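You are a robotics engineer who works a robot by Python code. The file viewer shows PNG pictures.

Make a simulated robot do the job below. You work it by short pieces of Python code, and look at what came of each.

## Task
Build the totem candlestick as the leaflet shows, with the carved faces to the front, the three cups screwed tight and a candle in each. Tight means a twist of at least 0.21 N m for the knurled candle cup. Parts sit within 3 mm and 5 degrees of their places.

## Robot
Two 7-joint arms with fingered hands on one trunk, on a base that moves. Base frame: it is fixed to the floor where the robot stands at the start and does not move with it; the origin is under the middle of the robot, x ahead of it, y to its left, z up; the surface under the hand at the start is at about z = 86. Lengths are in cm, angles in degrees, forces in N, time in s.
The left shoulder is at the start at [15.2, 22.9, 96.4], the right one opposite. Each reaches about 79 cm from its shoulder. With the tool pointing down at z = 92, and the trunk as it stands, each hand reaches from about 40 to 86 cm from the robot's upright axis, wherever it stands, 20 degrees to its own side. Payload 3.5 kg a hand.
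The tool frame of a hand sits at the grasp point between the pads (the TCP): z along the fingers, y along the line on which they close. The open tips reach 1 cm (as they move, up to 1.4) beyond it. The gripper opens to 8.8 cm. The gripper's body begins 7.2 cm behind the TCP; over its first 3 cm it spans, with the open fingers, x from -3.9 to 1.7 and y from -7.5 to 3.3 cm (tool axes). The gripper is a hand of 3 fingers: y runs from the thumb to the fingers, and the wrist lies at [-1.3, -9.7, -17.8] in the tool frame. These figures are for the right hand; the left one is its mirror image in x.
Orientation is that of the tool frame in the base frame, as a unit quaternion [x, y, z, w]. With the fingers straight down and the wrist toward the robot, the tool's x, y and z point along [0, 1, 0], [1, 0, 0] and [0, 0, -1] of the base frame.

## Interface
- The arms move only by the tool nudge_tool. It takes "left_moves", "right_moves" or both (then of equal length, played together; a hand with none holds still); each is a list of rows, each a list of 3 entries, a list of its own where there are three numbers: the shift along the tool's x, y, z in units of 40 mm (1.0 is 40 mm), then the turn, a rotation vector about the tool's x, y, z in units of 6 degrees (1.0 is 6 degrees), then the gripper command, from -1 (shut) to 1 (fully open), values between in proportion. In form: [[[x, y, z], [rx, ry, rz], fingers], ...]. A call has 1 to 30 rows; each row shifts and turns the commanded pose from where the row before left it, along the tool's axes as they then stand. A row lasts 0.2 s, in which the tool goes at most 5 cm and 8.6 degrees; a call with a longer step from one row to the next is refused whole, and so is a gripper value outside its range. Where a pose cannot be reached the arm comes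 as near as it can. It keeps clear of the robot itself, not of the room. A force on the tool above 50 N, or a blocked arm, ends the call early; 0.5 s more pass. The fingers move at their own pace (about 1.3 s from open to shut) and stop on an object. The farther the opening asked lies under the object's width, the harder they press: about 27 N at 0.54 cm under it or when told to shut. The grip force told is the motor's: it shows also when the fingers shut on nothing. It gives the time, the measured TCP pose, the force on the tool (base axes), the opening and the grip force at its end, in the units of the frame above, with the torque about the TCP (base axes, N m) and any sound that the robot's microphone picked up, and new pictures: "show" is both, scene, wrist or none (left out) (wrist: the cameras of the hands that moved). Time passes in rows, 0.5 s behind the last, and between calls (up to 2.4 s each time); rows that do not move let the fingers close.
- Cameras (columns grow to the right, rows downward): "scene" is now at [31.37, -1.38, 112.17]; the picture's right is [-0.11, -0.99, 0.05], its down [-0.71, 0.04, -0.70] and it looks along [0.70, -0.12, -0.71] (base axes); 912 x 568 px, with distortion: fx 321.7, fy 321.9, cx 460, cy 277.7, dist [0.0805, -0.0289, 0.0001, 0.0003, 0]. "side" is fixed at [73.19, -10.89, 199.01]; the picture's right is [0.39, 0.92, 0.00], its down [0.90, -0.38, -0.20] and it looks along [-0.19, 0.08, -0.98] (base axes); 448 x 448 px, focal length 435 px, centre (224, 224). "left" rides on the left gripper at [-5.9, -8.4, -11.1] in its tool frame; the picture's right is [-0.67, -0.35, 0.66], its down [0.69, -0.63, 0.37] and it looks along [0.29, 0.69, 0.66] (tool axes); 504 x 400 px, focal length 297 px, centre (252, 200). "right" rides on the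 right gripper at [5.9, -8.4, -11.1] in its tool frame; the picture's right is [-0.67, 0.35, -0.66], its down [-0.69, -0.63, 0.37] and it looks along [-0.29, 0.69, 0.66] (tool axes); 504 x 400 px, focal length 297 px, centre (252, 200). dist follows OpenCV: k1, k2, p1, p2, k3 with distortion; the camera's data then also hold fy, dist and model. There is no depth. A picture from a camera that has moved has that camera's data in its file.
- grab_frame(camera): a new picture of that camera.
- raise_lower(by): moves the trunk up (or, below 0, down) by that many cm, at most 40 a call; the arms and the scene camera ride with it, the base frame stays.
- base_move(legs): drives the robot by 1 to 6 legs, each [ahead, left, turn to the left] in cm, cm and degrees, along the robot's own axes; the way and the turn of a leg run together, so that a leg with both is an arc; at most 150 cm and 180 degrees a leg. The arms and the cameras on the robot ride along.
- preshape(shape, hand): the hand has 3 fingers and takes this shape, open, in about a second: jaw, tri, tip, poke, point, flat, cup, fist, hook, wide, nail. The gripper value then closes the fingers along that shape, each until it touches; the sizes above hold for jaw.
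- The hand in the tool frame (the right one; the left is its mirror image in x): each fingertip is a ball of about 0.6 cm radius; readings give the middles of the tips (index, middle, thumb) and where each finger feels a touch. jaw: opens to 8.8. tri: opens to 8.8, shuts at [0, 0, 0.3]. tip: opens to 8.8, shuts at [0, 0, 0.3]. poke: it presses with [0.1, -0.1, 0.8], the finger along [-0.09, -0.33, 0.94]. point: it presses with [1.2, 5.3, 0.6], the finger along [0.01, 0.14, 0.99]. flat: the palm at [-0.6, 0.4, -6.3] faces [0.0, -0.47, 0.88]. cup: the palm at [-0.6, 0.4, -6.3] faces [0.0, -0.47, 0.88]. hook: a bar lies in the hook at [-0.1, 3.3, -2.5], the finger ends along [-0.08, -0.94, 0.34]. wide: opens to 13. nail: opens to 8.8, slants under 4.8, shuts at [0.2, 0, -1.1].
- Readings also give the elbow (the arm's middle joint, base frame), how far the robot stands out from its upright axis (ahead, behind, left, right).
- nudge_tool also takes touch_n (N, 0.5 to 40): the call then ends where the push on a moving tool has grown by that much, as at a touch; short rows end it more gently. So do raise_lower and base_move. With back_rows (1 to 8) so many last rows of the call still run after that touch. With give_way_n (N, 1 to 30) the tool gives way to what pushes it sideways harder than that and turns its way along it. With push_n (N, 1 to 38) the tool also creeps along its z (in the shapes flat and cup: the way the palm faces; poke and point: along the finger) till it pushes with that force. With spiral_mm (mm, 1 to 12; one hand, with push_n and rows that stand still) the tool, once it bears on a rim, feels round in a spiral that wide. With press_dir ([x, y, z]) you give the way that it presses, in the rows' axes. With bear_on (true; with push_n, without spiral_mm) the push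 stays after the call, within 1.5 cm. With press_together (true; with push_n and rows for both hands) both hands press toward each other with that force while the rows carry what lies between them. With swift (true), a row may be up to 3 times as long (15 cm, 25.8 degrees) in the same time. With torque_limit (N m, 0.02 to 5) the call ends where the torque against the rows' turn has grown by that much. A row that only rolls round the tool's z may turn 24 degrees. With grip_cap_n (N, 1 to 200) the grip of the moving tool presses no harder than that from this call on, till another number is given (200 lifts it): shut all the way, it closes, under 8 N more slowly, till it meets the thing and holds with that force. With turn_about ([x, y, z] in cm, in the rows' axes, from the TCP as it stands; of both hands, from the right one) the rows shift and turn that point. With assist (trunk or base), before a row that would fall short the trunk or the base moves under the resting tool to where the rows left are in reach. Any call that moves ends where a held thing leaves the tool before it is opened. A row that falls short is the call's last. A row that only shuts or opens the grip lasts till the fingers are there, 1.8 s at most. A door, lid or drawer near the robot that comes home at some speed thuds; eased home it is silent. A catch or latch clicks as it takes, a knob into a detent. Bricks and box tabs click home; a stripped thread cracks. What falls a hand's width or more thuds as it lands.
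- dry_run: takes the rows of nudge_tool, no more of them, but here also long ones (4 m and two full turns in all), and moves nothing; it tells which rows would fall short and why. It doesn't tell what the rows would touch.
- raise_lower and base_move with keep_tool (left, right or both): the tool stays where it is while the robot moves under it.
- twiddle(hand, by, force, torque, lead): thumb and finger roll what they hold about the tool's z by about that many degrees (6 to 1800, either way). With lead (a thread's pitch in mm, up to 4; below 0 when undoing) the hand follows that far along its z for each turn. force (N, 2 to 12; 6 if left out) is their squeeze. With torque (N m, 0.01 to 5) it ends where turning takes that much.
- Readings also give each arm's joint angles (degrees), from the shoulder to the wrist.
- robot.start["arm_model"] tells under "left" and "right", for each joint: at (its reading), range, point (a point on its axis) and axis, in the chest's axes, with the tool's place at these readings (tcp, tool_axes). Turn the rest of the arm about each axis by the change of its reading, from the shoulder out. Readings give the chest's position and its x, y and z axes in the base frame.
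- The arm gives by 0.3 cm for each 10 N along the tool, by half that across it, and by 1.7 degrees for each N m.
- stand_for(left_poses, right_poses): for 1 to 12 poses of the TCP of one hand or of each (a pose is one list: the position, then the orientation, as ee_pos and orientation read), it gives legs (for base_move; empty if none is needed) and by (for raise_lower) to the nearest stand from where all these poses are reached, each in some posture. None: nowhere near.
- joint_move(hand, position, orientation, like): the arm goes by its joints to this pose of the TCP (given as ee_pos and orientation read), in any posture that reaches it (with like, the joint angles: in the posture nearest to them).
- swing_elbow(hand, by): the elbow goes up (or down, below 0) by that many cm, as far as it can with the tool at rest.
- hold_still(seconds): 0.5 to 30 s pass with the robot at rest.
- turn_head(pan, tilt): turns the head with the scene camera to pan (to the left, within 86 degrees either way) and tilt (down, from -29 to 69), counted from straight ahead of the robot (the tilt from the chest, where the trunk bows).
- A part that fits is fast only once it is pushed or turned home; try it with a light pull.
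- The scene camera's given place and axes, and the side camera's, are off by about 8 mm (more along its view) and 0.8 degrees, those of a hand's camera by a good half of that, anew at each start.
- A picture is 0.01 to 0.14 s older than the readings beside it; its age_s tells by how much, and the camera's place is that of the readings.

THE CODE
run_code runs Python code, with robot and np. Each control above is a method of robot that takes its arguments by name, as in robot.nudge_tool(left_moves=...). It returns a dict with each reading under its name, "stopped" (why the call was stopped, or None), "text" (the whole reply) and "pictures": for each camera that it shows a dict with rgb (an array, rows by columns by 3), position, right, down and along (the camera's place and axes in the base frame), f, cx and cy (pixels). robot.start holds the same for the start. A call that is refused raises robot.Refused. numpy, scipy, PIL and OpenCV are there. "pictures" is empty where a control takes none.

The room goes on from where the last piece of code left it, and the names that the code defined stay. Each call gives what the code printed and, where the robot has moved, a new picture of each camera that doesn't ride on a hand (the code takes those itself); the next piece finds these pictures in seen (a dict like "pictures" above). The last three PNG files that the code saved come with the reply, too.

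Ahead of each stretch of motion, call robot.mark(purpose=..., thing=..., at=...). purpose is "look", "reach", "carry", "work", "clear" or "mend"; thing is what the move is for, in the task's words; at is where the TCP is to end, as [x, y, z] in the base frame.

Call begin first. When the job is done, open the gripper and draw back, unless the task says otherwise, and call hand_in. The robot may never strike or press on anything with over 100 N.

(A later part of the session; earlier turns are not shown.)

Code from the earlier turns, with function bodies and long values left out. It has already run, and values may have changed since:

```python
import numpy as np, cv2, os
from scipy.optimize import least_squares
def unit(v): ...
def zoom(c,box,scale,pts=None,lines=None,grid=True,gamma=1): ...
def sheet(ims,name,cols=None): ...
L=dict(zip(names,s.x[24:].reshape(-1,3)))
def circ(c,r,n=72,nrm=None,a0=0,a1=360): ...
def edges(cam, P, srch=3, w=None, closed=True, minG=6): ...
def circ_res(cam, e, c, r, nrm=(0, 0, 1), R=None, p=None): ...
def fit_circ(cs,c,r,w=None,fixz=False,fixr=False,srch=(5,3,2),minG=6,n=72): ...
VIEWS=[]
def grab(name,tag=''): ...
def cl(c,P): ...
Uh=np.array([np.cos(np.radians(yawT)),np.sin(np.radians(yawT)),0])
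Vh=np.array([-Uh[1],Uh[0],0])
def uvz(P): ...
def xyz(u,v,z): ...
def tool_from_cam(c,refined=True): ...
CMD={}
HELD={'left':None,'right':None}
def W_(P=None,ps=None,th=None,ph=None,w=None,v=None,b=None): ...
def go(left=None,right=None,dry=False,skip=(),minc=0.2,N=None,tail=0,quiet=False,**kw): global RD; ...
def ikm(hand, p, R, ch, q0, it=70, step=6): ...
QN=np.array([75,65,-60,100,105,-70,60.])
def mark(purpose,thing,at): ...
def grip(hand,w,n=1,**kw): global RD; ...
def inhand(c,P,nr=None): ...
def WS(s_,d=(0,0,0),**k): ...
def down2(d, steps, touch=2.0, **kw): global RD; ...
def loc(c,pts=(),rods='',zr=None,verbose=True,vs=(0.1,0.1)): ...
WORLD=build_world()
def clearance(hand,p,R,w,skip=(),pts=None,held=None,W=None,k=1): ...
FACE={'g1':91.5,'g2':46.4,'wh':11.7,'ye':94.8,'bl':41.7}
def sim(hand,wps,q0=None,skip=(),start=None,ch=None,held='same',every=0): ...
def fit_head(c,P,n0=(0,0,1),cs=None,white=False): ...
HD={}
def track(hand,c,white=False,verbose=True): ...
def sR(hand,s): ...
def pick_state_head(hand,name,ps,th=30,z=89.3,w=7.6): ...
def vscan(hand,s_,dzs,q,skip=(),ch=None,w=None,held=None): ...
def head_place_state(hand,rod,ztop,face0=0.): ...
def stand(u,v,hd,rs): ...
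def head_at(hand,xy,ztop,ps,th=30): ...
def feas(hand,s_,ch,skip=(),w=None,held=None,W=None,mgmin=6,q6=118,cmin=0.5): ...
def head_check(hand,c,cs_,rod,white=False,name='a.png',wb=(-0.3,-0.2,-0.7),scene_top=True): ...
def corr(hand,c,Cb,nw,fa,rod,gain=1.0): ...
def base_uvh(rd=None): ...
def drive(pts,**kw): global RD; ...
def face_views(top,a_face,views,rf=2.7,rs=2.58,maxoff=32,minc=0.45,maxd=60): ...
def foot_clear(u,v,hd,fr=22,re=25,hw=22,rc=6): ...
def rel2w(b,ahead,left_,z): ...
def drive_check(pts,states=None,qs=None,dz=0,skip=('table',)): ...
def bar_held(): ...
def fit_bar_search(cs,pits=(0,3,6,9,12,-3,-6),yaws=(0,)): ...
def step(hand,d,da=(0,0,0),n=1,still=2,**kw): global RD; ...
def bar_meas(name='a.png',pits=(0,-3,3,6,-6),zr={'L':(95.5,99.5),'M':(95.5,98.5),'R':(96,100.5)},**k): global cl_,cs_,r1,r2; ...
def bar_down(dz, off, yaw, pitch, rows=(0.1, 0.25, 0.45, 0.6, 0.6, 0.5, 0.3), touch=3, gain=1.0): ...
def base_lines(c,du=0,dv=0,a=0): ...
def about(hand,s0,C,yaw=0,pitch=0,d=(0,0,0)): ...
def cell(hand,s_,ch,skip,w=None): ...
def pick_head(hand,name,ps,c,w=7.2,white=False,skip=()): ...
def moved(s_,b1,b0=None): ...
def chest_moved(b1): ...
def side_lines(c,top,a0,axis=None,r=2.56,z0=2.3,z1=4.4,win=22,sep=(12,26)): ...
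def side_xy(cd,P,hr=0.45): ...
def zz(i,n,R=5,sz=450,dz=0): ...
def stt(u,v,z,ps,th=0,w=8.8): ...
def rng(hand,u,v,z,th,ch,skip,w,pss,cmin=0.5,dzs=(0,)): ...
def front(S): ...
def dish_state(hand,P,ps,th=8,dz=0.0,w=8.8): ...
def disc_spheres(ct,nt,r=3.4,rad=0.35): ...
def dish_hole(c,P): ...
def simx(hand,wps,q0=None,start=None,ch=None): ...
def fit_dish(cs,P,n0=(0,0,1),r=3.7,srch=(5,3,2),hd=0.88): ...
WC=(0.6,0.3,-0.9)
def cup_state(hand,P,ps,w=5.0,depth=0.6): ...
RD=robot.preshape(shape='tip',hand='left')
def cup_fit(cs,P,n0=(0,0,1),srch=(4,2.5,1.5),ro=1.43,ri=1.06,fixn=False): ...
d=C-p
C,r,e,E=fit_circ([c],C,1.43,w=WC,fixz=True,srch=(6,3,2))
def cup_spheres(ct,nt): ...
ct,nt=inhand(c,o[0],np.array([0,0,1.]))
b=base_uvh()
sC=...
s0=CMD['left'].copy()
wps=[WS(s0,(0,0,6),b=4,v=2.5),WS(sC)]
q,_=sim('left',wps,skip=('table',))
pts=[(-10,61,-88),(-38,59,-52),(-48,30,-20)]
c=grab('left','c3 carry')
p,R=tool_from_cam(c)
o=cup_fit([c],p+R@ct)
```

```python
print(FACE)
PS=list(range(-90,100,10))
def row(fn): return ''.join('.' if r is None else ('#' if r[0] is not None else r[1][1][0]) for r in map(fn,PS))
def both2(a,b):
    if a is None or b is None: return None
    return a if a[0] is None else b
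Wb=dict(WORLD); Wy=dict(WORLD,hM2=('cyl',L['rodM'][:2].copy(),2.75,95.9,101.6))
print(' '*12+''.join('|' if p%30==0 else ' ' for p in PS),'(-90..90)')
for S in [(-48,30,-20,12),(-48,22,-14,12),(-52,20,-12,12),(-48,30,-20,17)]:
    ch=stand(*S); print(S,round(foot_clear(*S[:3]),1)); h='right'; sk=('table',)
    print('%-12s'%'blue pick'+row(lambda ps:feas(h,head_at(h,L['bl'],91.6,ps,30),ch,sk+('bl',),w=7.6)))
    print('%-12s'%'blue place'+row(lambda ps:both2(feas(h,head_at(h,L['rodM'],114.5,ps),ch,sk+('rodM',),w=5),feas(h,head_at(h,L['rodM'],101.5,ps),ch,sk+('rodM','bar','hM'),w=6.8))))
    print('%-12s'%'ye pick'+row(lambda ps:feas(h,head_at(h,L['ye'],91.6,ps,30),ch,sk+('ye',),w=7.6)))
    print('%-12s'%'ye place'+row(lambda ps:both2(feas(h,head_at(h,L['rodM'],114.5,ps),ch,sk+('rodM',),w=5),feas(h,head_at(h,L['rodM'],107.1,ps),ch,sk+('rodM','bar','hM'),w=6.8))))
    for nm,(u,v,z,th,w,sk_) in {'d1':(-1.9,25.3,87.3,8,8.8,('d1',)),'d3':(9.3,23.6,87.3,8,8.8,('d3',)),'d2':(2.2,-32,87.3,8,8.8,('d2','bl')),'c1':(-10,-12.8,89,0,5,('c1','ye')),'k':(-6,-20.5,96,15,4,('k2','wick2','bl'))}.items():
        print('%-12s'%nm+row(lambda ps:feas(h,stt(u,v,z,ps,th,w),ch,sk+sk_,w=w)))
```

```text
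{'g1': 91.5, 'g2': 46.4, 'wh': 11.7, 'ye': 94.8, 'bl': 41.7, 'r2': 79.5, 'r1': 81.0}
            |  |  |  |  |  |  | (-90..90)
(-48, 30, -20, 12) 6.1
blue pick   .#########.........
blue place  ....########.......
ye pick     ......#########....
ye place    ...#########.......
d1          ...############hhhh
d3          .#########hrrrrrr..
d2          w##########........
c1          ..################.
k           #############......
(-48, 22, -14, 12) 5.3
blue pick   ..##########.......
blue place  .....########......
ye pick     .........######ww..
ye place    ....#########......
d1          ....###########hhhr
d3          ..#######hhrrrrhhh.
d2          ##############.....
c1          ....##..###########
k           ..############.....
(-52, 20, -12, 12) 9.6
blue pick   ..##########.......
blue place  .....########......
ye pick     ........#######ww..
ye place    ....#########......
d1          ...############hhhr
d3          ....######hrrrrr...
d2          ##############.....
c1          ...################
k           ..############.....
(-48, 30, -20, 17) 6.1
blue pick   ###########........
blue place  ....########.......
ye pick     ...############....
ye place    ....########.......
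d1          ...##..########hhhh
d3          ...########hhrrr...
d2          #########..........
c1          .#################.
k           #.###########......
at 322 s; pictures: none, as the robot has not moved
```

```python
def mgn(hand,s_,ch,skip=(),w=None):
    R=sR(hand,s_); o=[]
    for q0 in (QN,[90,70,-75,120,70,-70,130],[70,60,-60,90,140,-70,0]):
        q,e,pts,mg=ikm(hand,s_[:3],R,ch,np.array(q0,float),it=40)
        if e<0.15: o.append((mg.min(),mg.argmin()+1,q,pts))
    if not o: return '   X        '
    m,j,q,pts=max(o,key=lambda t:t[0]); c_=clearance(hand,s_[:3],R,w or s_[6],skip,pts,None)
    return '%3d/j%d q6%4d %4.1f%-4s'%(m,j,q[5],c_[0],c_[1][:4])
h='right'; sk=('table',)
for S in [(-48,30,-20,12),(-48,25,-16,12),(-48,25,-16,16)]:
    ch=stand(*S); print(S,round(foot_clear(*S[:3]),1))
    for ps in (0,10,20):
        print(' blue',ps,mgn(h,head_at(h,L['bl'],91.6,ps,30),ch,sk+('bl',),7.6),'|',mgn(h,head_at(h,L['rodM'],114.5,ps-41.7),ch,sk+('rodM',),5),'|',mgn(h,head_at(h,L['rodM'],101.5,ps-41.7),ch,sk+('bar','hM'),6.8))
    for th in (12,25):
      for ps in (45,60):
        print(' ye',th,ps,mgn(h,head_at(h,L['ye'],91.6,ps,th),ch,sk+('ye',),7.6),'|',mgn(h,head_at(h,L['rodM'],114.5,ps-94.8,th),ch,sk+('rodM',),5),'|',mgn(h,head_at(h,L['rodM'],107.1,ps-94.8,th),ch,sk+('bar','hM'),6.8))
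    print(' d3',[mgn(h,stt(9.3,23.6,87.3,ps,8),ch,sk+('d3',)) for ps in(-40,-20,0)])
    print(' d2',[mgn(h,stt(2.2,-32,87.3,ps,8),ch,sk+('d2','bl')) for ps in(-50,-30,-10)])
```

```text
(-48, 30, -20, 12) 6.1
 blue 0  44/j5 q6-110  3.8d2   |  31/j4 q6 -91 10.7hR2  |  23/j4 q6-102  1.7hR2 
 blue 10  37/j5 q6-119  3.9d2   |  34/j4 q6 -89 10.9hR2  |  25/j4 q6 -87  2.0hR2 
 blue 20  30/j5 q6-129  3.4rack |  37/j4 q6 -89 11.2hR2  |  28/j4 q6 -78  2.0rodM
 ye 12 45  33/j4 q6 -94  1.7base |  36/j7 q6-108 10.8hR2  |  31/j7 q6-100  2.3rodM
 ye 12 60  29/j5 q6-104  2.4base |  40/j4 q6-105 11.1hR2  |  33/j4 q6 -99  2.3rodM
 ye 25 45  28/j5 q6-106  1.6base |  32/j7 q6 -97 10.7hR2  |  26/j4 q6 -93  2.6rodM
 ye 25 60  17/j5 q6-115  1.7wick |  35/j4 q6 -94 10.9hR2  |  28/j4 q6 -89  2.6rodM
 d3 [' 31/j7 q6-102  3.0d1  ', ' 38/j2 q6 -88  2.1d1  ', ' 42/j2 q6 -72  0.6hL2 ']
 d2 [' 68/j4 q6 -77  0.6wick', ' 62/j4 q6 -74  2.3k2  ', ' 50/j4 q6 -82  3.5k2  ']
(-48, 25, -16, 12) 5.5
 blue 0  43/j5 q6-104  3.8d2   |  26/j4 q6 -92 10.7hR2  |  17/j4 q6-111  1.7hR2 
 blue 10  35/j5 q6-113  3.9d2   |  28/j4 q6 -90 10.9hR2  |  19/j4 q6 -97  2.0hR2 
 blue 20  28/j5 q6-121  3.4rack |  30/j4 q6 -88 11.2hR2  |  21/j4 q6 -83  2.0rodM
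 ye 12 45  24/j4 q6 -85  1.7base |  28/j7 q6-108 10.8hR2  |  23/j7 q6 -98  2.3rodM
 ye 12 60  30/j4 q6 -95  2.4base |  36/j4 q6-106 11.1hR2  |  28/j4 q6-100  2.3rodM
 ye 25 45  33/j4 q6 -97  1.6base |  23/j7 q6 -97 10.7hR2  |  16/j7 q6 -91  2.6rodM
 ye 25 60  22/j5 q6-107  1.2wick |  29/j4 q6 -95 10.9hR2  |  22/j4 q6 -91  2.6rodM
 d3 [' 26/j7 q6-102  3.0d1  ', ' 35/j2 q6 -91  1.6hL2 ', ' 40/j2 q6 -75  0.3hL2 ']
 d2 [' 59/j4 q6 -84  0.6wick', ' 63/j4 q6 -77  2.3k2  ', ' 70/j4 q6 -81  3.5k2  ']
(-48, 25, -16, 16) 5.5
 blue 0  49/j5 q6-101  3.8d2   |  26/j4 q6 -89 10.7hR2  |  22/j4 q6-115  1.7hR2 
 blue 10  42/j5 q6-111  3.9d2   |  28/j4 q6 -85 10.9hR2  |  23/j4 q6 -97  2.0hR2 
 blue 20  36/j5 q6-119  3.4rack |  31/j4 q6 -82 11.2hR2  |  26/j4 q6 -81  2.0rodM
 ye 12 45  30/j4 q6 -82  1.7base |  29/j7 q6-100 10.8hR2  |  23/j7 q6 -94  2.3rodM
 ye 12 60  37/j4 q6 -95  2.4base |  36/j4 q6-100 11.1hR2  |  30/j4 q6 -96  2.3rodM
 ye 25 45  38/j5 q6 -97  1.6base |  23/j7 q6 -90 10.7hR2  |  16/j7 q6 -99  2.6rodM
 ye 25 60  28/j5 q6-108  1.8wick |  29/j4 q6 -90 10.9hR2  |  25/j4 q6 -95  2.6rodM
 d3 [' 23/j2 q6 -97  3.0d1  ', ' 30/j2 q6 -83  2.1d1  ', ' 36/j2 q6 -67  1.1hL2 ']
 d2 [' 67/j4 q6 -76  0.6wick', ' 70/j4 q6 -67  2.3k2  ', ' 60/j4 q6 -73  3.5k2  ']
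at 322 s; pictures: none, as the robot has not moved
```

```python
drive_check(pts)
mark('reach','blue head',xyz(-18.8,-8.7,111.9))
drive(pts)
RD=robot.turn_head(pan=-16,tilt=36); print(RD['stopped'],RD.get('left_touch'),RD['left_gripper_width'])
cs_=grab('scene'); cd=grab('side'); cr=grab('right'); cl_=grab('left')
loc(cs_,('d1','d2','d3','ye','bl'),'M',{'M':(97,107.5)},vs=(0.6,0.6))
sheet([zoom(cr,(0,0,504,400),1.4),zoom(cl_,(0,0,504,400),1.4)],'a.png')
```

```text
legs [[0.4, -27.3, 3.8], [-7.8, -27.4, 36.0], [9.1, -29.7, 32.0]] foot 6.1
  left [(4.6, 'leaf', 26, 5), (16.1, 'strut3', 10, 4), (18.0, 'hL2', 12, 13)] ends [  0.03  39.12 112.  ]
  right [(13.3, 'hL2', 10, 0), (14.2, 'rodL', 10, 0), (14.8, 'hR2', 20, 36)] ends [-18.79  -8.67 111.86]
t 328.1 stop None base [-48.04  30.03 -20.93] stands out [47.0, 24.8, 58.3, 57.3]
left [ -0.39  38.92 112.18] [-70.79  -0.01   0.11   0.  ] [65.5, 88.2, -10.4, 117.8, 144.2, -102.4, 36.9]
right [-19.52  -8.62 111.84] [-18.06  29.56   0.1    7.6 ] [62.5, 126.7, -31.2, 127.9, 146.1, -51.9, 50.3]
   left_touch : [[0.09, 1.29, 0.35], None, [0.03, -1.49, 0.28]]
None [[-0.03, 1.29, 0.22], None, [0.09, -1.56, 0.32]] 2.17
scene  dv [-0.08  0.01 -0.01  0.01  0.01 -0.01] n 42 rms 0.23
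at 329 s; pictures: scene, side, a.png
```

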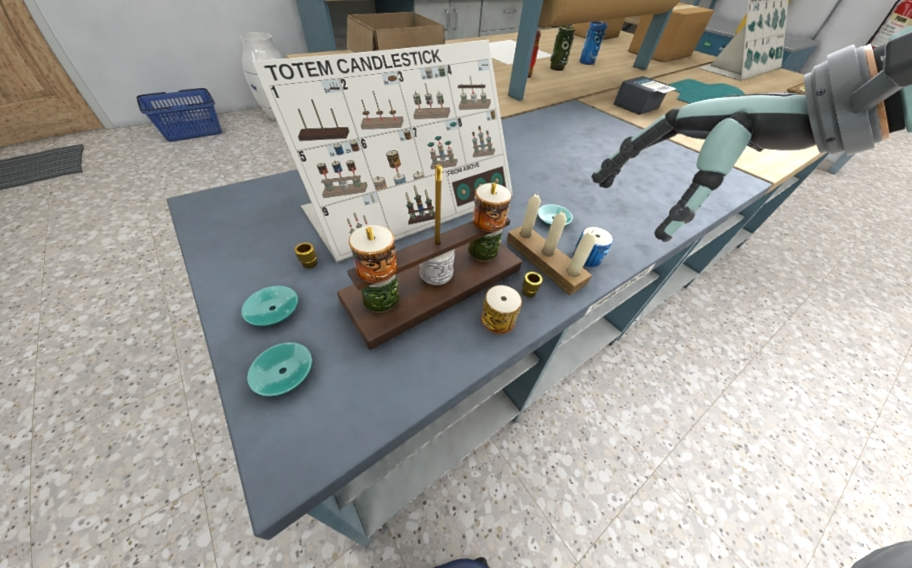

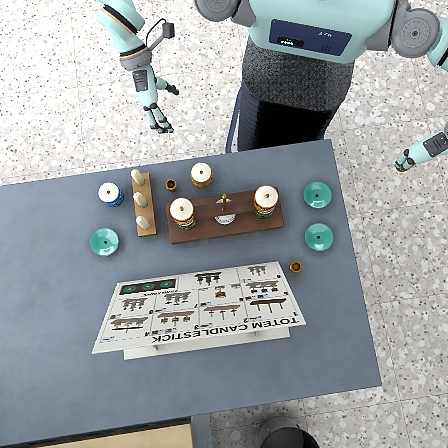

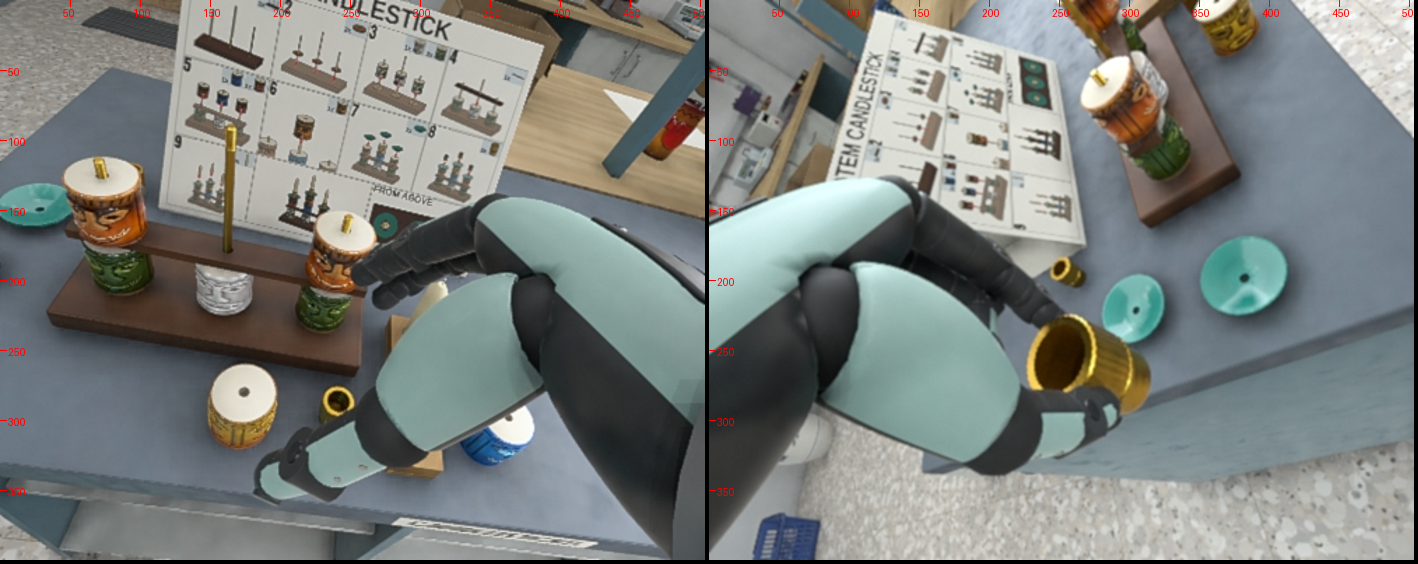

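```python
p,R=tool_from_cam(cl_); o=cup_fit([cl_],p+R@np.array([0,-0.09,-0.62])); print('cup',inhand(cl_,o[0],o[1]),o[2:4])
loc(cr,('ye','d1'),'M',{'M':(97,107.5)},vs=(0.3,0.3))
for n in ('bl','ye'):
    print(n,uvz(L[n]),uvz(side_xy(cd,L[n])))
o=face_views(L['bl'],FACE['bl'],VIEWS)
print('ye'); o=face_views(L['ye'],FACE['ye'],VIEWS[::1],maxd=40)
```

```text
cup (array([-0.07, -0.18, -0.76]), array([ 0.01,  0.03, -1.  ])) (np.float64(0.20571176311543915), 83)
right  dv [-0.04  0.03 -0.05 -0.   -0.07  0.07] n 39 rms 0.27
bl [ -9.72 -28.73  91.6 ] [ -9.72 -28.73  91.6 ]
ye [-11.46  -4.41  91.6 ] [-11.45  -4.38  91.6 ]
   ('scene', 'start', 'side', 'off -22', 'd 32 el 38', 0.64, 47.0)
   ('scene', 'raised', 'side', 'off 0', 'd 49 el 54', 0.89, 41.7)
   ('scene', 'F2', 'side', 'off -8', 'd 51 el 50', 0.89, 41.8)
   ('scene', 'w23', 'side', 'off -9', 'd 52 el 51', 0.86, 41.8)
   ('scene', 'nail', 'side', 'off -9', 'd 52 el 51', 0.89, 41.6)
   ('scene', 'hover', 'side', 'off -9', 'd 51 el 50', 0.87, 41.8)
   ('scene', 'entered', 'side', 'off -9', 'd 51 el 50', 0.87, 42.0)
   ('scene', 'armfit', 'side', 'off -9', 'd 51 el 50', 0.88, 41.9)
   ('scene', 'w1 hover', 'side', 'off -8', 'd 52 el 51', 0.89, 41.7)
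   ('scene', 'dropped', 'side', 'off -8', 'd 52 el 51', 0.9, 41.9)
   ('scene', 'dropped2', 'side', 'off -8', 'd 52 el 51', 0.89, 41.8)
   ('left', 'lean lifted', 'side', 'off -29', 'd 30 el 28', 0.95, 37.6)
   ('left', 'dropped4', 'side', 'off -29', 'd 30 el 28', 0.95, 38.3)
   ('scene', 'dropped4', 'side', 'off -8', 'd 52 el 51', 0.9, 41.9)
   ('scene', 'H', 'side', 'off -8', 'd 52 el 51', 0.9, 41.9)
   ('left', 'H', 'side', 'off -29', 'd 30 el 28', 0.94, 34.8)
   ('left', 'H', 'side', 'off -29', 'd 30 el 28', 0.96, 38.3)
   ('scene', 'H', 'side', 'off -8', 'd 52 el 51', 0.89, 41.7)
   ('scene', 'pre', 'side', 'off -8', 'd 52 el 51', 0.89, 42.1)
   ('scene', 'pre', 'side', 'off -8', 'd 52 el 51', 0.86, 41.8)
   ('scene', 'pre', 'side', 'off -8', 'd 52 el 51', 0.87, 41.7)
   ('scene', 'lift', 'side', 'off -8', 'd 52 el 51', 0.9, 41.5)
   ('scene', 'hover', 'side', 'off -8', 'd 52 el 51', 0.88, 41.8)
   ('scene', 'hover', 'side', 'off -8', 'd 52 el 51', 0.89, 41.9)
   ('scene', 'low', 'side', 'off -8', 'd 52 el 51', 0.87, 41.7)
   ('scene', 'hov', 'side', 'off -8', 'd 52 el 51', 0.88, 41.9)
   ('scene', 'hov', 'side', 'off -8', 'd 52 el 51', 0.9, 41.5)
   ('scene', 'low', 'side', 'off -8', 'd 52 el 51', 0.89, 41.6)
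   ('scene', 'low', 'side', 'off -8', 'd 52 el 51', 0.89, 41.7)
   ('scene', 'hov', 'side', 'off -8', 'd 52 el 51', 0.89, 41.9)
   ('scene', 'hov', 'side', 'off -8', 'd 52 el 51', 0.9, 41.9)
   ('scene', 'low', 'side', 'off -8', 'd 52 el 51', 0.91, 41.9)
   ('scene', 'two green', 'side', 'off -8', 'd 52 el 50', 0.9, 41.8)
   ('left', 'bar hov', 'face', 'off 24', 'd 49 el 29', 0.48, 41.1)
   ('left', 'bar hov', 'face', 'off 24', 'd 48 el 27', 0.59, 29.5)
   ('left', 'bar hov', 'face', 'off 24', 'd 47 el 25', 0.83, 29.4)
   ('left', 'bar hov', 'face', 'off 24', 'd 47 el 25', 0.52, 35.0)
   ('left', 'bar hov', 'face', 'off 24', 'd 45 el 18', 0.61, 34.2)
ye
   ('scene', 'start', 'side', 'off -5', 'd 21 el 72', 0.77, 94.9)
   ('left', 'w1 hover', 'face', 'off 7', 'd 25 el 23', 0.87, 94.2)
   ('left', 'dropped', 'face', 'off 11', 'd 28 el 63', 0.73, 94.6)
   ('left', 'w1b hover', 'face', 'off 1', 'd 22 el 21', 0.9, 95.6)
   ('left', 'w1 gripped', 'face', 'off 2', 'd 21 el 11', 0.74, 98.4)
   ('left', 'w1 lifted', 'face', 'off 1', 'd 21 el 14', 0.87, 94.9)
   ('left', 'w1 held', 'face', 'off 1', 'd 21 el 14', 0.87, 94.9)
   ('left', 'dropped2', 'face', 'off 13', 'd 25 el 57', 0.72, 95.0)
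   ('right', 'wait', 'face', 'off -8', 'd 29 el 67', 0.54, 93.7)
   ('left', 'lean lifted', 'side', 'off -27', 'd 15 el 73', 0.56, 103.8)
   ('left', 'dropped4', 'side', 'off -27', 'd 15 el 73', 0.48, 103.3)
   ('left', 'H', 'side', 'off -27', 'd 15 el 73', 0.51, 96.4)
   ('left', 'H', 'side', 'off -27', 'd 15 el 73', 0.48, 103.3)
   ('left', 'hover', 'side', 'off 24', 'd 35 el 47', 0.71, 94.7)
   ('left', 'hover', 'side', 'off 24', 'd 34 el 44', 0.6, 94.7)
   ('left', 'low', 'side', 'off 24', 'd 26 el 21', 0.64, 97.0)
   ('left', 'wh', 'face', 'off 2', 'd 37 el 25', 0.89, 93.8)
   ('left', 'wh pre', 'face', 'off 0', 'd 35 el 15', 0.93, 94.6)
   ('left', 'wh gripped', 'face', 'off 0', 'd 35 el 15', 0.95, 94.9)
   ('left', 'hov', 'side', 'off 0', 'd 31 el 61', 0.93, 95.0)
   ('left', 'hov', 'side', 'off 0', 'd 29 el 58', 0.92, 95.0)
   ('left', 'low', 'side', 'off 0', 'd 24 el 52', 0.9, 94.7)
   ('right', '', 'side', 'off 2', 'd 36 el 63', 0.71, 94.2)
at 329 s; pictures: none, as the robot has not moved
```

```python
FACE['bl']=41.8
sp=pick_state_head('right','bl',10,w=7.4)
wps=[W_(xyz(-11.5,-28,107),ps=3,b=7),WS(sp,(0,0,5),w=7.4,v=2.5)]
print(simx('right',wps)[0])
mark('reach','blue head',sp[:3])
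go(right=wps,skip=('table',),minc=1.0)
c=grab('right','bl hover'); P,nr,e,n=fit_head(c,L['bl']); print(uvz(P),np.degrees([nr@Uh,nr@Vh]),e,n)
loc(c,('bl','d2'),'',vs=(0.3,0.3))
sheet([zoom(c,(0,0,504,400),1.5,lines=[cl(c,circ(L['bl'],2.545))])],'a.png')
```

```text
elb min [-41. -24. 108.] end [-41. -24. 108.] mg [8. 5.] e 0.0 q [ 64.  74. -40.  54. 155. -96.  -1.]
right rows 11 clear [(2.3, 'bl', 20, 11), (5.4, 'k2', 10, 9), (7.6, 'wick2', 10, 7), (9.6, 'wick3', 20, 4)] ik 0.01 q [ 64.  74. -40.  54. 155. -96.  -1.]
right t 332.1 uvz [ -9.79 -28.77  94.58] ang [ 9.96 30.2  -0.04] w 7.53 gf 0.0 dev [-0.07  0.07 -0.07 -0.04  0.2  -0.04] F [0.1, -0.2, 0.5] T [-0.02, -0.02, -0.04] q [60.3, 73.6, -32.6, 56.5, 151.2, -98.3, 2.1]
   left_touch : [[-0.05, 1.25, 0.28], None, [-0.05, -1.5, 0.21]]
   right joints allow a turn about the tool's z of : [140.0, -20.0]
[ -9.98 -28.7   91.62] [ 0.44 -0.06] 0.12 77
right bl hover dv [ 0.16 -0.05  0.04 -0.19 -0.15  0.04] n 14 rms 0.28
at 332 s; pictures: scene, side, a.png
```

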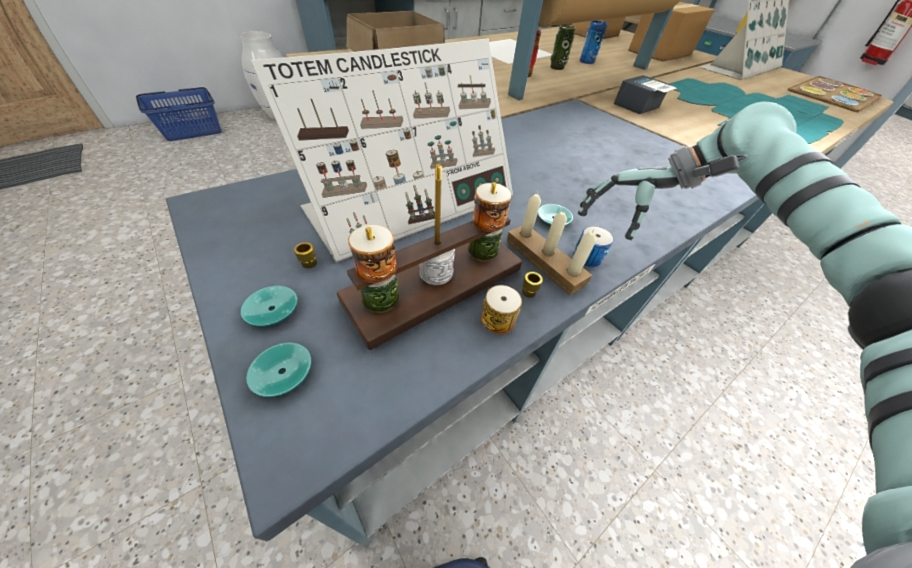

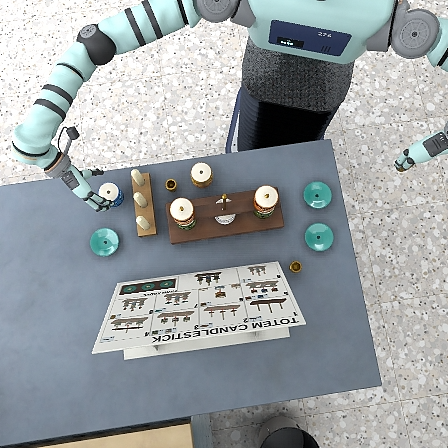

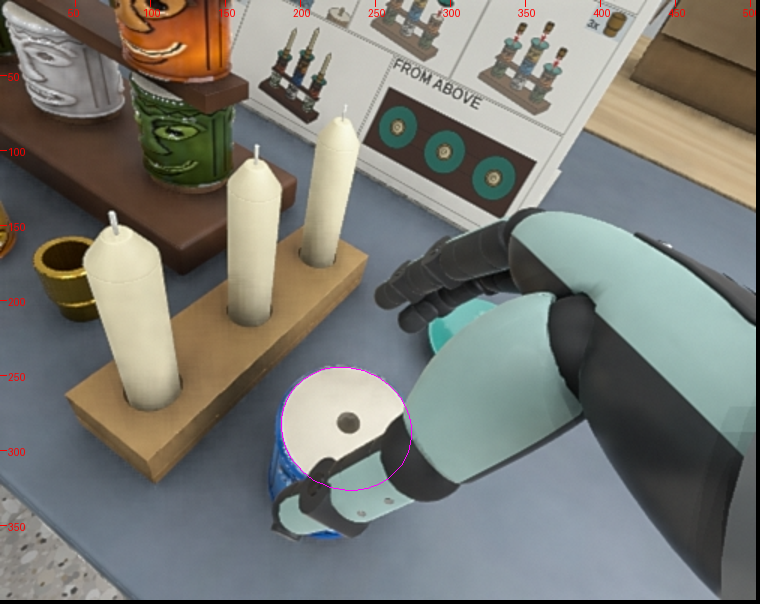

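```python
c2=pick_head('right','bl',10,c,w=7.2)
print(HD['right']['name'],HD['right']['ct'],HD['right']['nt'])
HD['right']['ps_place']=-32
sp_=head_place_state('right','M',114.5); print(uvz(sp_[:3]),sp_[3:])
P=L['bl']; u=c2.proj(P)
sheet([zoom(c2,(130,110,380,360),2.6)],'a.png')
```

```text
right fix [-0.01  0.17 -0.05  0.16  0.04 -0.13]
right rows 6 clear [(4.0, 'd2', 22, 5), (4.3, 'rack', 10, 4), (5.2, 'k2', 10, 0)] ik 0.01 q [ 57.  70. -32.  53. 148. -95.  -4.]
right t 333.7 uvz [ -9.61 -28.96  89.55] ang [ 9.96 30.2  -0.04] w 7.24 gf 0.0 dev [ 0.06 -0.16 -0.1  -0.04  0.2  -0.04] F [0.3, -0.6, 0.6] T [0.02, 0.01, -0.04] q [56.6, 69.8, -31.8, 53.6, 148.3, -95.1, -3.9]
   left_touch : [[0.06, 1.26, 0.35], None, [0.01, -1.45, 0.3]]
   right joints allow a turn about the tool's z of : [140.0, -20.0]
[ -9.65 -28.83  91.6 ] in tool [-0.01 -0.07  0.35]
right t 335.4 stop: None pos [34.68, -27.31, 89.55] w 4.83 gf 12.1 F [-0.8, 0.3, 1.1] tips [[0.45, 2.95, 0.31], [-0.98, 2.9, 0.33], [0.02, -3.13, 0.31]]
   left_mean force : [-0.13, 0.11, -0.89]
   left_touch : [[-0.02, 1.28, 0.34], None, [0.02, -1.44, 0.29]]
   right_mean force : [-0.09, 0.0, -0.01]
   right_touch : [[0.46, 2.7, 0.25], [-0.79, 2.6, 0.46], [0.03, -2.77, 0.3]]
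bl top [ -9.73 -28.83  91.64] fit 0.13 97 spin in grip (np.float64(0.25), 0.96, 13426) hand yaw -0.01
bl [ 1.18 -0.16 -1.67] [ 0.5   0.   -0.86]
[  0.04  -0.24 112.47] [-32.02  30.17  -0.04   0.  ]
at 335 s; pictures: scene, side, a.png
```

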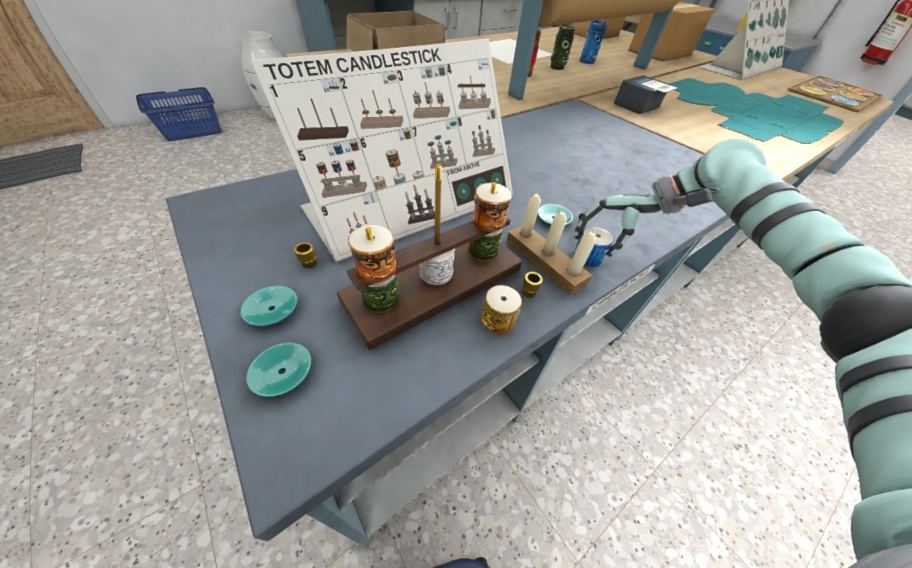

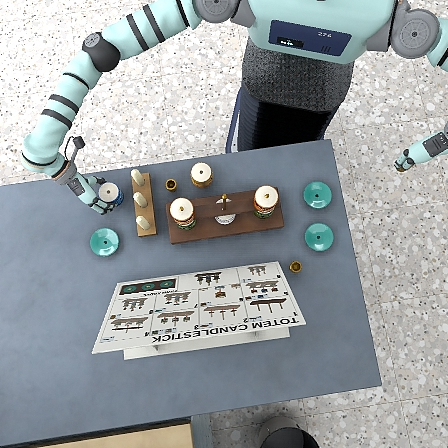

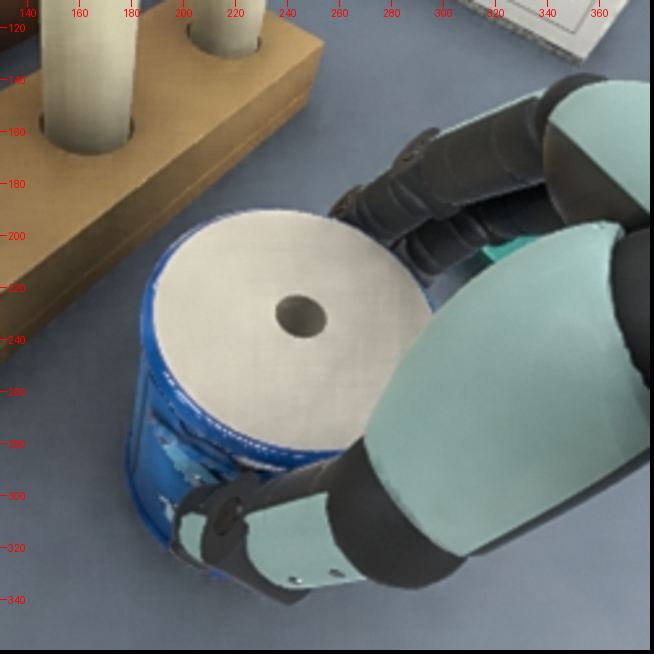

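```python
sp_=head_place_state('right','M',115.0)
s0=CMD['right'].copy()
wps=[WS(s0,(0,0,17.5),b=6,v=3.5),WS(sp_,(0,0,2.0),b=2.5),WS(sp_,v=1.2)]
wps[0]['ps']=2
print(simx('right',wps)[0])
mark('carry','blue head',sp_[:3])
go(right=wps,skip=('table',),minc=0.8,tail=1)
c=grab('right','bl over M'); cs_=grab('scene')
loc(c,('d1','d3'),'M',{'M':(97,106)},vs=(0.3,0.3)); loc(cs_,('d1','d3','d2','ye'),'M',{'M':(97,107)},vs=(0.3,0.3))
P2,C,fa=head_check('right',c,cs_,'M',wb=(-0.6,-0.4,0.1))
```

```text
elb min [-41. -24. 104.] end [-34. -21. 118.] mg [13.  5.] e 0.0 q [100.  69. -54. 108. 104. -87. 113.]
right rows 16 clear [(2.1, 'rodM', 108, 15), (3.1, 'rack', 85, 0), (4.7, 'k3', 85, 3), (5.8, 'rodR', 114, 10)] ik 0.01 q [100.  69. -54. 108. 104. -87. 113.]
right t 339.8 uvz [  0.04  -0.46 113.02] ang [-31.8   30.03   0.11] w 4.8 gf 12.2 dev [-0.06 -0.21  0.05  0.22 -0.14  0.15] F [-0.4, 1.0, -1.6] T [-0.02, -0.03, 0.0] q [98.1, 68.8, -52.4, 108.5, 103.1, -88.3, 112.9]
   left_touch : [[0.01, 1.29, 0.31], None, [0.04, -1.48, 0.33]]
   right_touch : [[0.47, 2.7, 0.24], [-0.91, 2.56, 0.39], [-0.07, -2.62, 0.26]]
   right joints allow a turn about the tool's z of : [80.0, -130.0]
right bl over M dv [ 0.04  0.05  0.07 -0.02 -0.03 -0.05] n 19 rms 0.11
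scene  dv [-0.1   0.   -0.02  0.01  0.   -0.01] n 30 rms 0.25
right bl top [ -0.05  -0.19 115.  ] tilt uv [-0.14 -0.66] fit 0.11 89 slip [-0.06 -0.03 -0.03] spin (np.float64(0.0), 0.71, 13280) face 0.2
  wrist-only bottom off [-0.03 -0.13]
  two-view top off [ 0.03 -0.22] z 114.8848937102476 [-1.05 -0.49] 0.15 156
  bottom rim off [ 0.01 -0.1 ] 2.723 0.27 60 gap 0.99
at 340 s; pictures: scene, side, a.png
```

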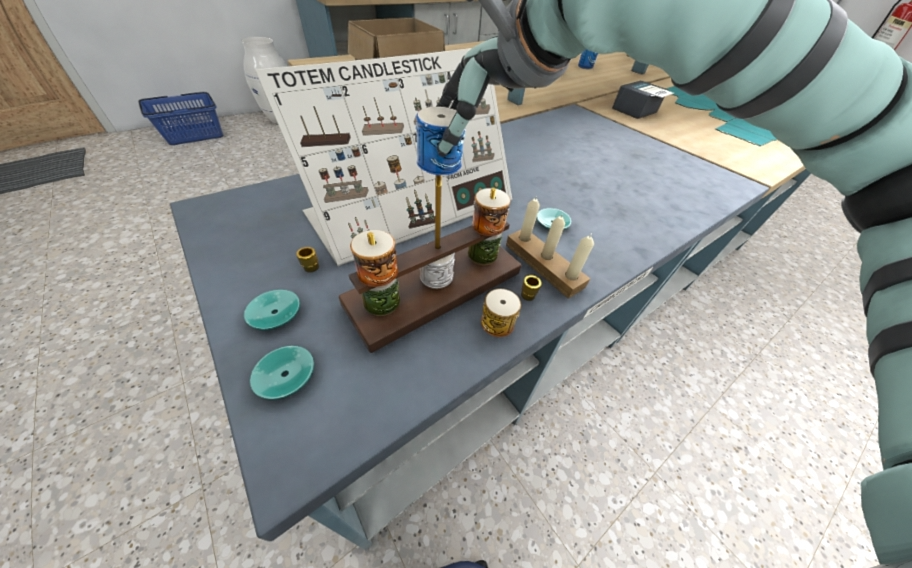

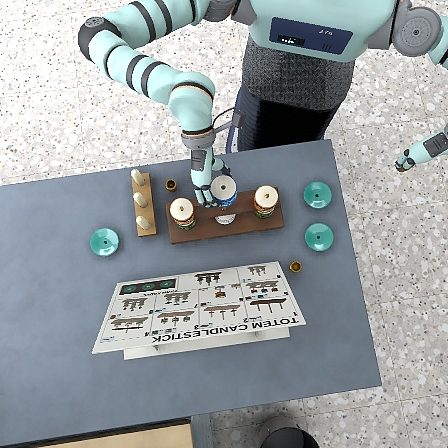

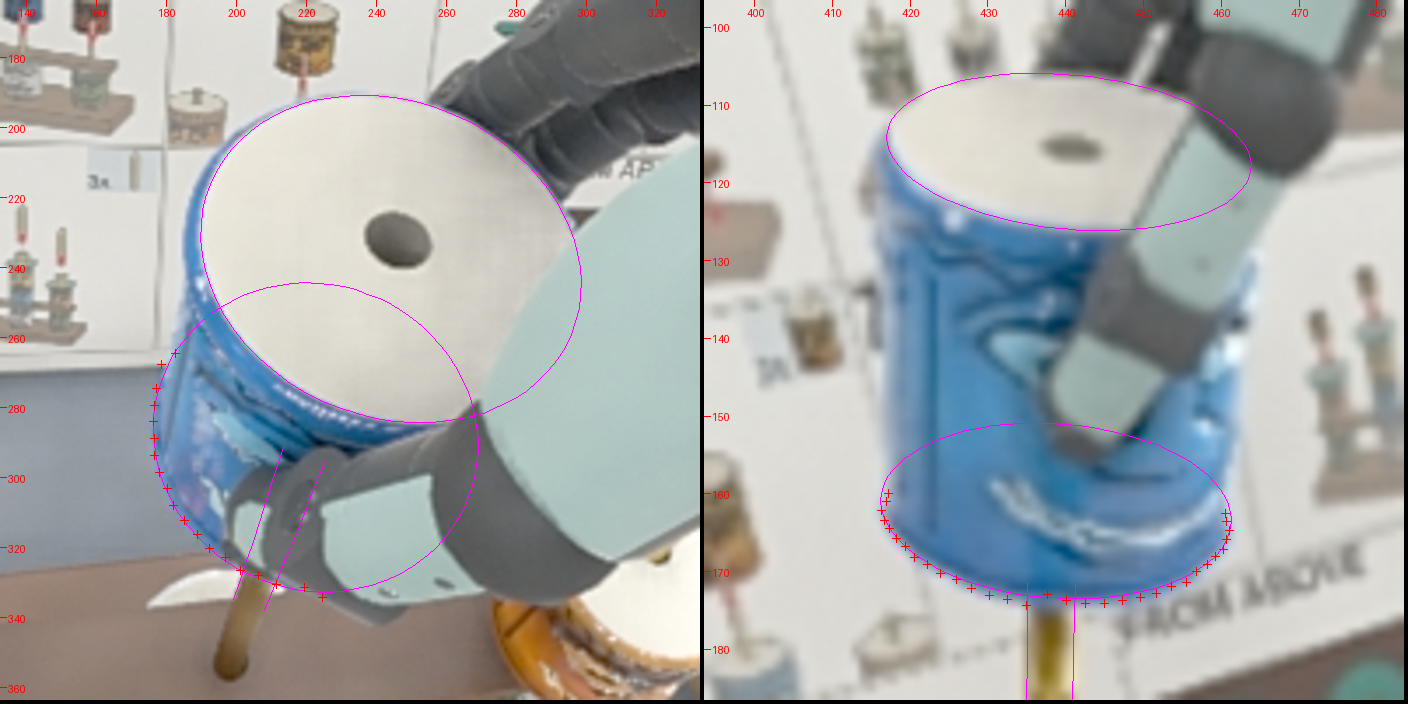

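```python
cd=grab('side'); print('overhead',uvz(side_xy(cd,P2)))
nw=tool_from_cam(c)[1]@HD['right']['nt']
Cb=np.r_[L['rodM'][:2]+(-0.01*Uh-0.12*Vh)[:2],P2[2]-5.45]
d=corr('right',c,Cb,nw,fa,'M',gain=0.7); d[2]=-0.7
down2({'right':tuple(d)},[0.3,0.4,0.3],touch=2.5)
c=grab('right','bl low'); cs_=grab('scene'); cd=grab('side')
loc(c,('d1','d3'),'M',{'M':(97,105)},vs=(0.3,0.3)); loc(cs_,('d1','d3','d2','ye'),'M',{'M':(97,107)},vs=(0.3,0.3))
P2,C,fa=head_check('right',c,cs_,'M',wb=(-0.6,-0.4,0.1)); print('overhead',uvz(side_xy(cd,P2)))
```

```text
overhead [ -0.02  -0.28 114.88]
right fix [-0.03 -0.16 -0.    0.16 -0.25  0.07]
corr [ 0.05  0.14  0.   -0.15 -0.44 -0.16]
t 340.9 stop: None
right z 112.31 dev [-0.01 -0.17  0.04 -0.44  0.47  0.2 ] F [0.3, -0.4, -1.0] T [-0.02, 0.0, -0.02] w 4.82 gf 11.9
   left_touch : [[0.0, 1.32, 0.28], None, [-0.02, -1.49, 0.31]]
   right_touch : [[0.54, 2.59, 0.37], [-0.78, 2.57, 0.44], [0.02, -2.86, 0.34]]
right bl low dv [ 0.04  0.14  0.11 -0.04 -0.01  0.04] n 19 rms 0.15
scene  dv [-0.09 -0.01 -0.02  0.02  0.   -0.  ] n 31 rms 0.25
right bl top [  0.07   0.01 114.38] tilt uv [0.32 0.11] fit 0.12 93 slip [ 0.01 -0.04 -0.01] spin (np.float64(-0.75), 0.73, 13337) face -1.0
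  wrist-only bottom off [ 0.04 -0.  ]
  two-view top off [ 0.12 -0.01] z 114.30230772498767 [-0.11  0.42] 0.13 170
  bottom rim off [0.09 0.05] 2.718 0.33 56 gap 0.41
overhead [  0.16  -0.04 114.3 ]
at 341 s; pictures: scene, side, a.png
```

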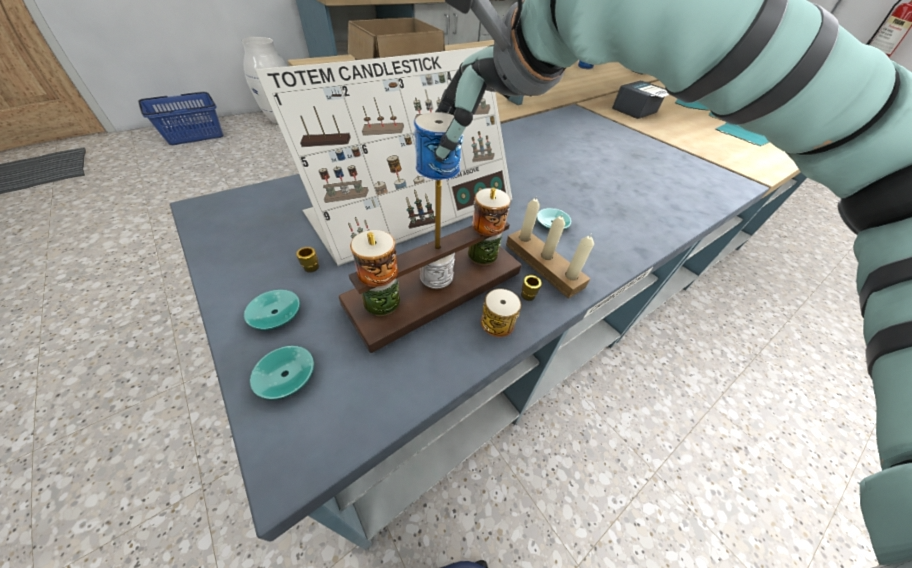

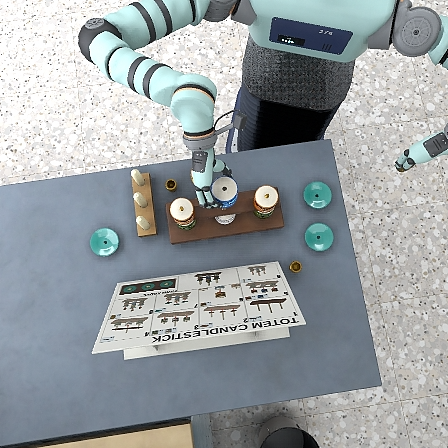

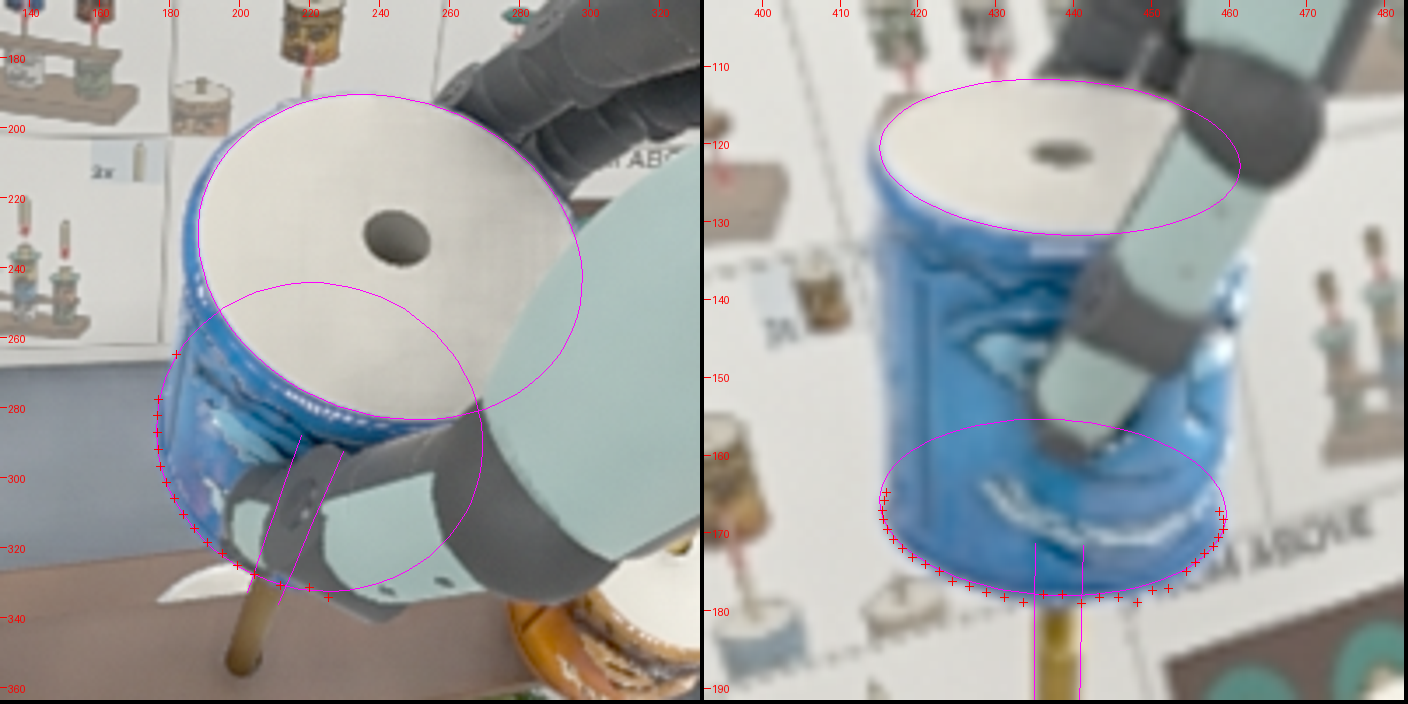

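```python
d=-0.07*Uh
down2({'right':(d[0],d[1],-2.4)},[0.08,0.12,0.25,0.35,0.5,0.55,0.55],touch=2.5)
c=grab('right','bl in'); cd=grab('side')
P,nw,fa=track('right',c); print('overhead',uvz(side_xy(cd,P)))
print(vscan('right',CMD['right'].copy(),[0,-3,-6,-8,101.55-P[2]],RD['right_joint angles'],skip=('hM','bar','wM'))[0])
```

```text
t 343.1 stop: stopped in row 7 (right hand): the force on the tool changed by as much as was asked; the commanded pose now lies on the row's line, as far along as the tool got
right z 110.4 dev [ 0.01 -0.05  0.   -0.41  0.51  0.3 ] F [-0.2, 0.6, -2.0] T [-0.03, 0.01, 0.04] w 4.82 gf 12.0
   left_touch : [[0.01, 1.32, 0.29], None, [0.01, -1.47, 0.25]]
   right_touch : [[0.42, 2.52, 0.24], [-0.79, 2.56, 0.45], [-0.05, -2.84, 0.34]]
right bl top [ -0.07  -0.07 112.21] tilt uv [0.59 0.63] fit 0.12 89 slip [ 0.02 -0.06  0.  ] spin (np.float64(-0.75), 0.74, 12921) face -1.1
overhead [  0.07  -0.09 112.21]
e0.0 mg28(j4) q[81, 67, -56, 116, 81, -77, 116] elb[-35, -22, 111] [(-0.5, 'rodM', 0), (2.4, 'hR2', 27), (3.8, 'rodR', 29)]
at 343 s; pictures: scene, side
```

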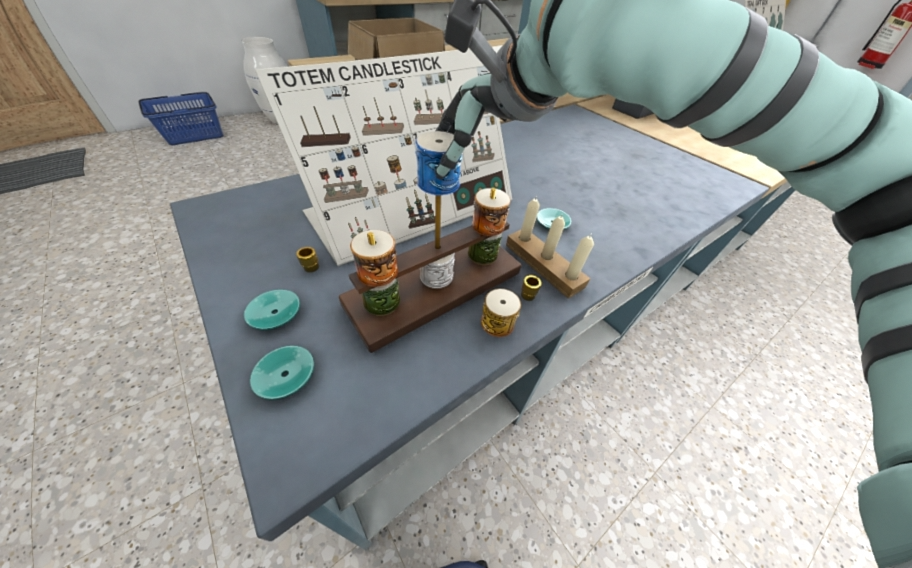

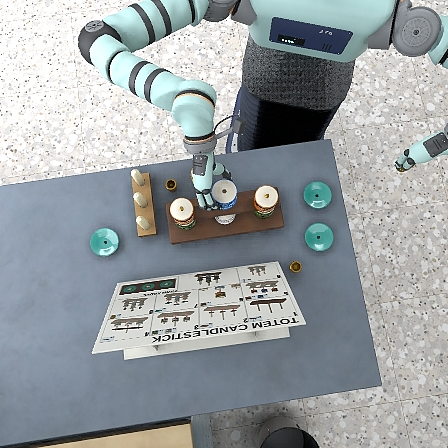

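```python
print(vscan('right',CMD['right'].copy(),[0,-3,-6,-8,101.55-P[2]],RD['right_joint angles'],skip=('hM','bar','wM'),w=4.8)[0])
mark('carry','blue head',CMD['right'][:3]+[0,0,-10.7])
down2({'right':(0,0,-10.75)},[0.3,0.4,0.7,1,1.2,1.2,1.2,1.2,1.1,0.9,0.6,0.45,0.3,0.2],touch=5.5)
c=grab('right','bl down'); cs_=grab('scene')
P,nw,fa=track('right',c)
```

```text
e0.0 mg28(j4) q[81, 67, -56, 116, 81, -77, 116] elb[-35, -22, 111] [(1.8, 'rodM', 0), (2.1, 'hR2', 27), (3.8, 'rodR', 28)]
t 347.9 stop: None
right z 99.6 dev [ 0.04 -0.06 -0.05 -0.28  0.63  0.22] F [-0.1, 0.1, 0.7] T [0.05, 0.04, 0.02] w 4.79 gf 12.2
   left_touch : [[-0.08, 1.18, 0.36], None, [-0.11, -1.62, 0.34]]
   right_touch : [[0.51, 2.63, 0.25], [-0.75, 2.44, 0.39], [-0.05, -2.8, 0.3]]
right bl top [ -0.02   0.11 101.55] tilt uv [-0.04  0.64] fit 0.14 74 slip [-0.03 -0.05  0.05] spin (np.float64(1.25), 0.85, 12718) face 0.9
at 348 s; pictures: scene, side
```

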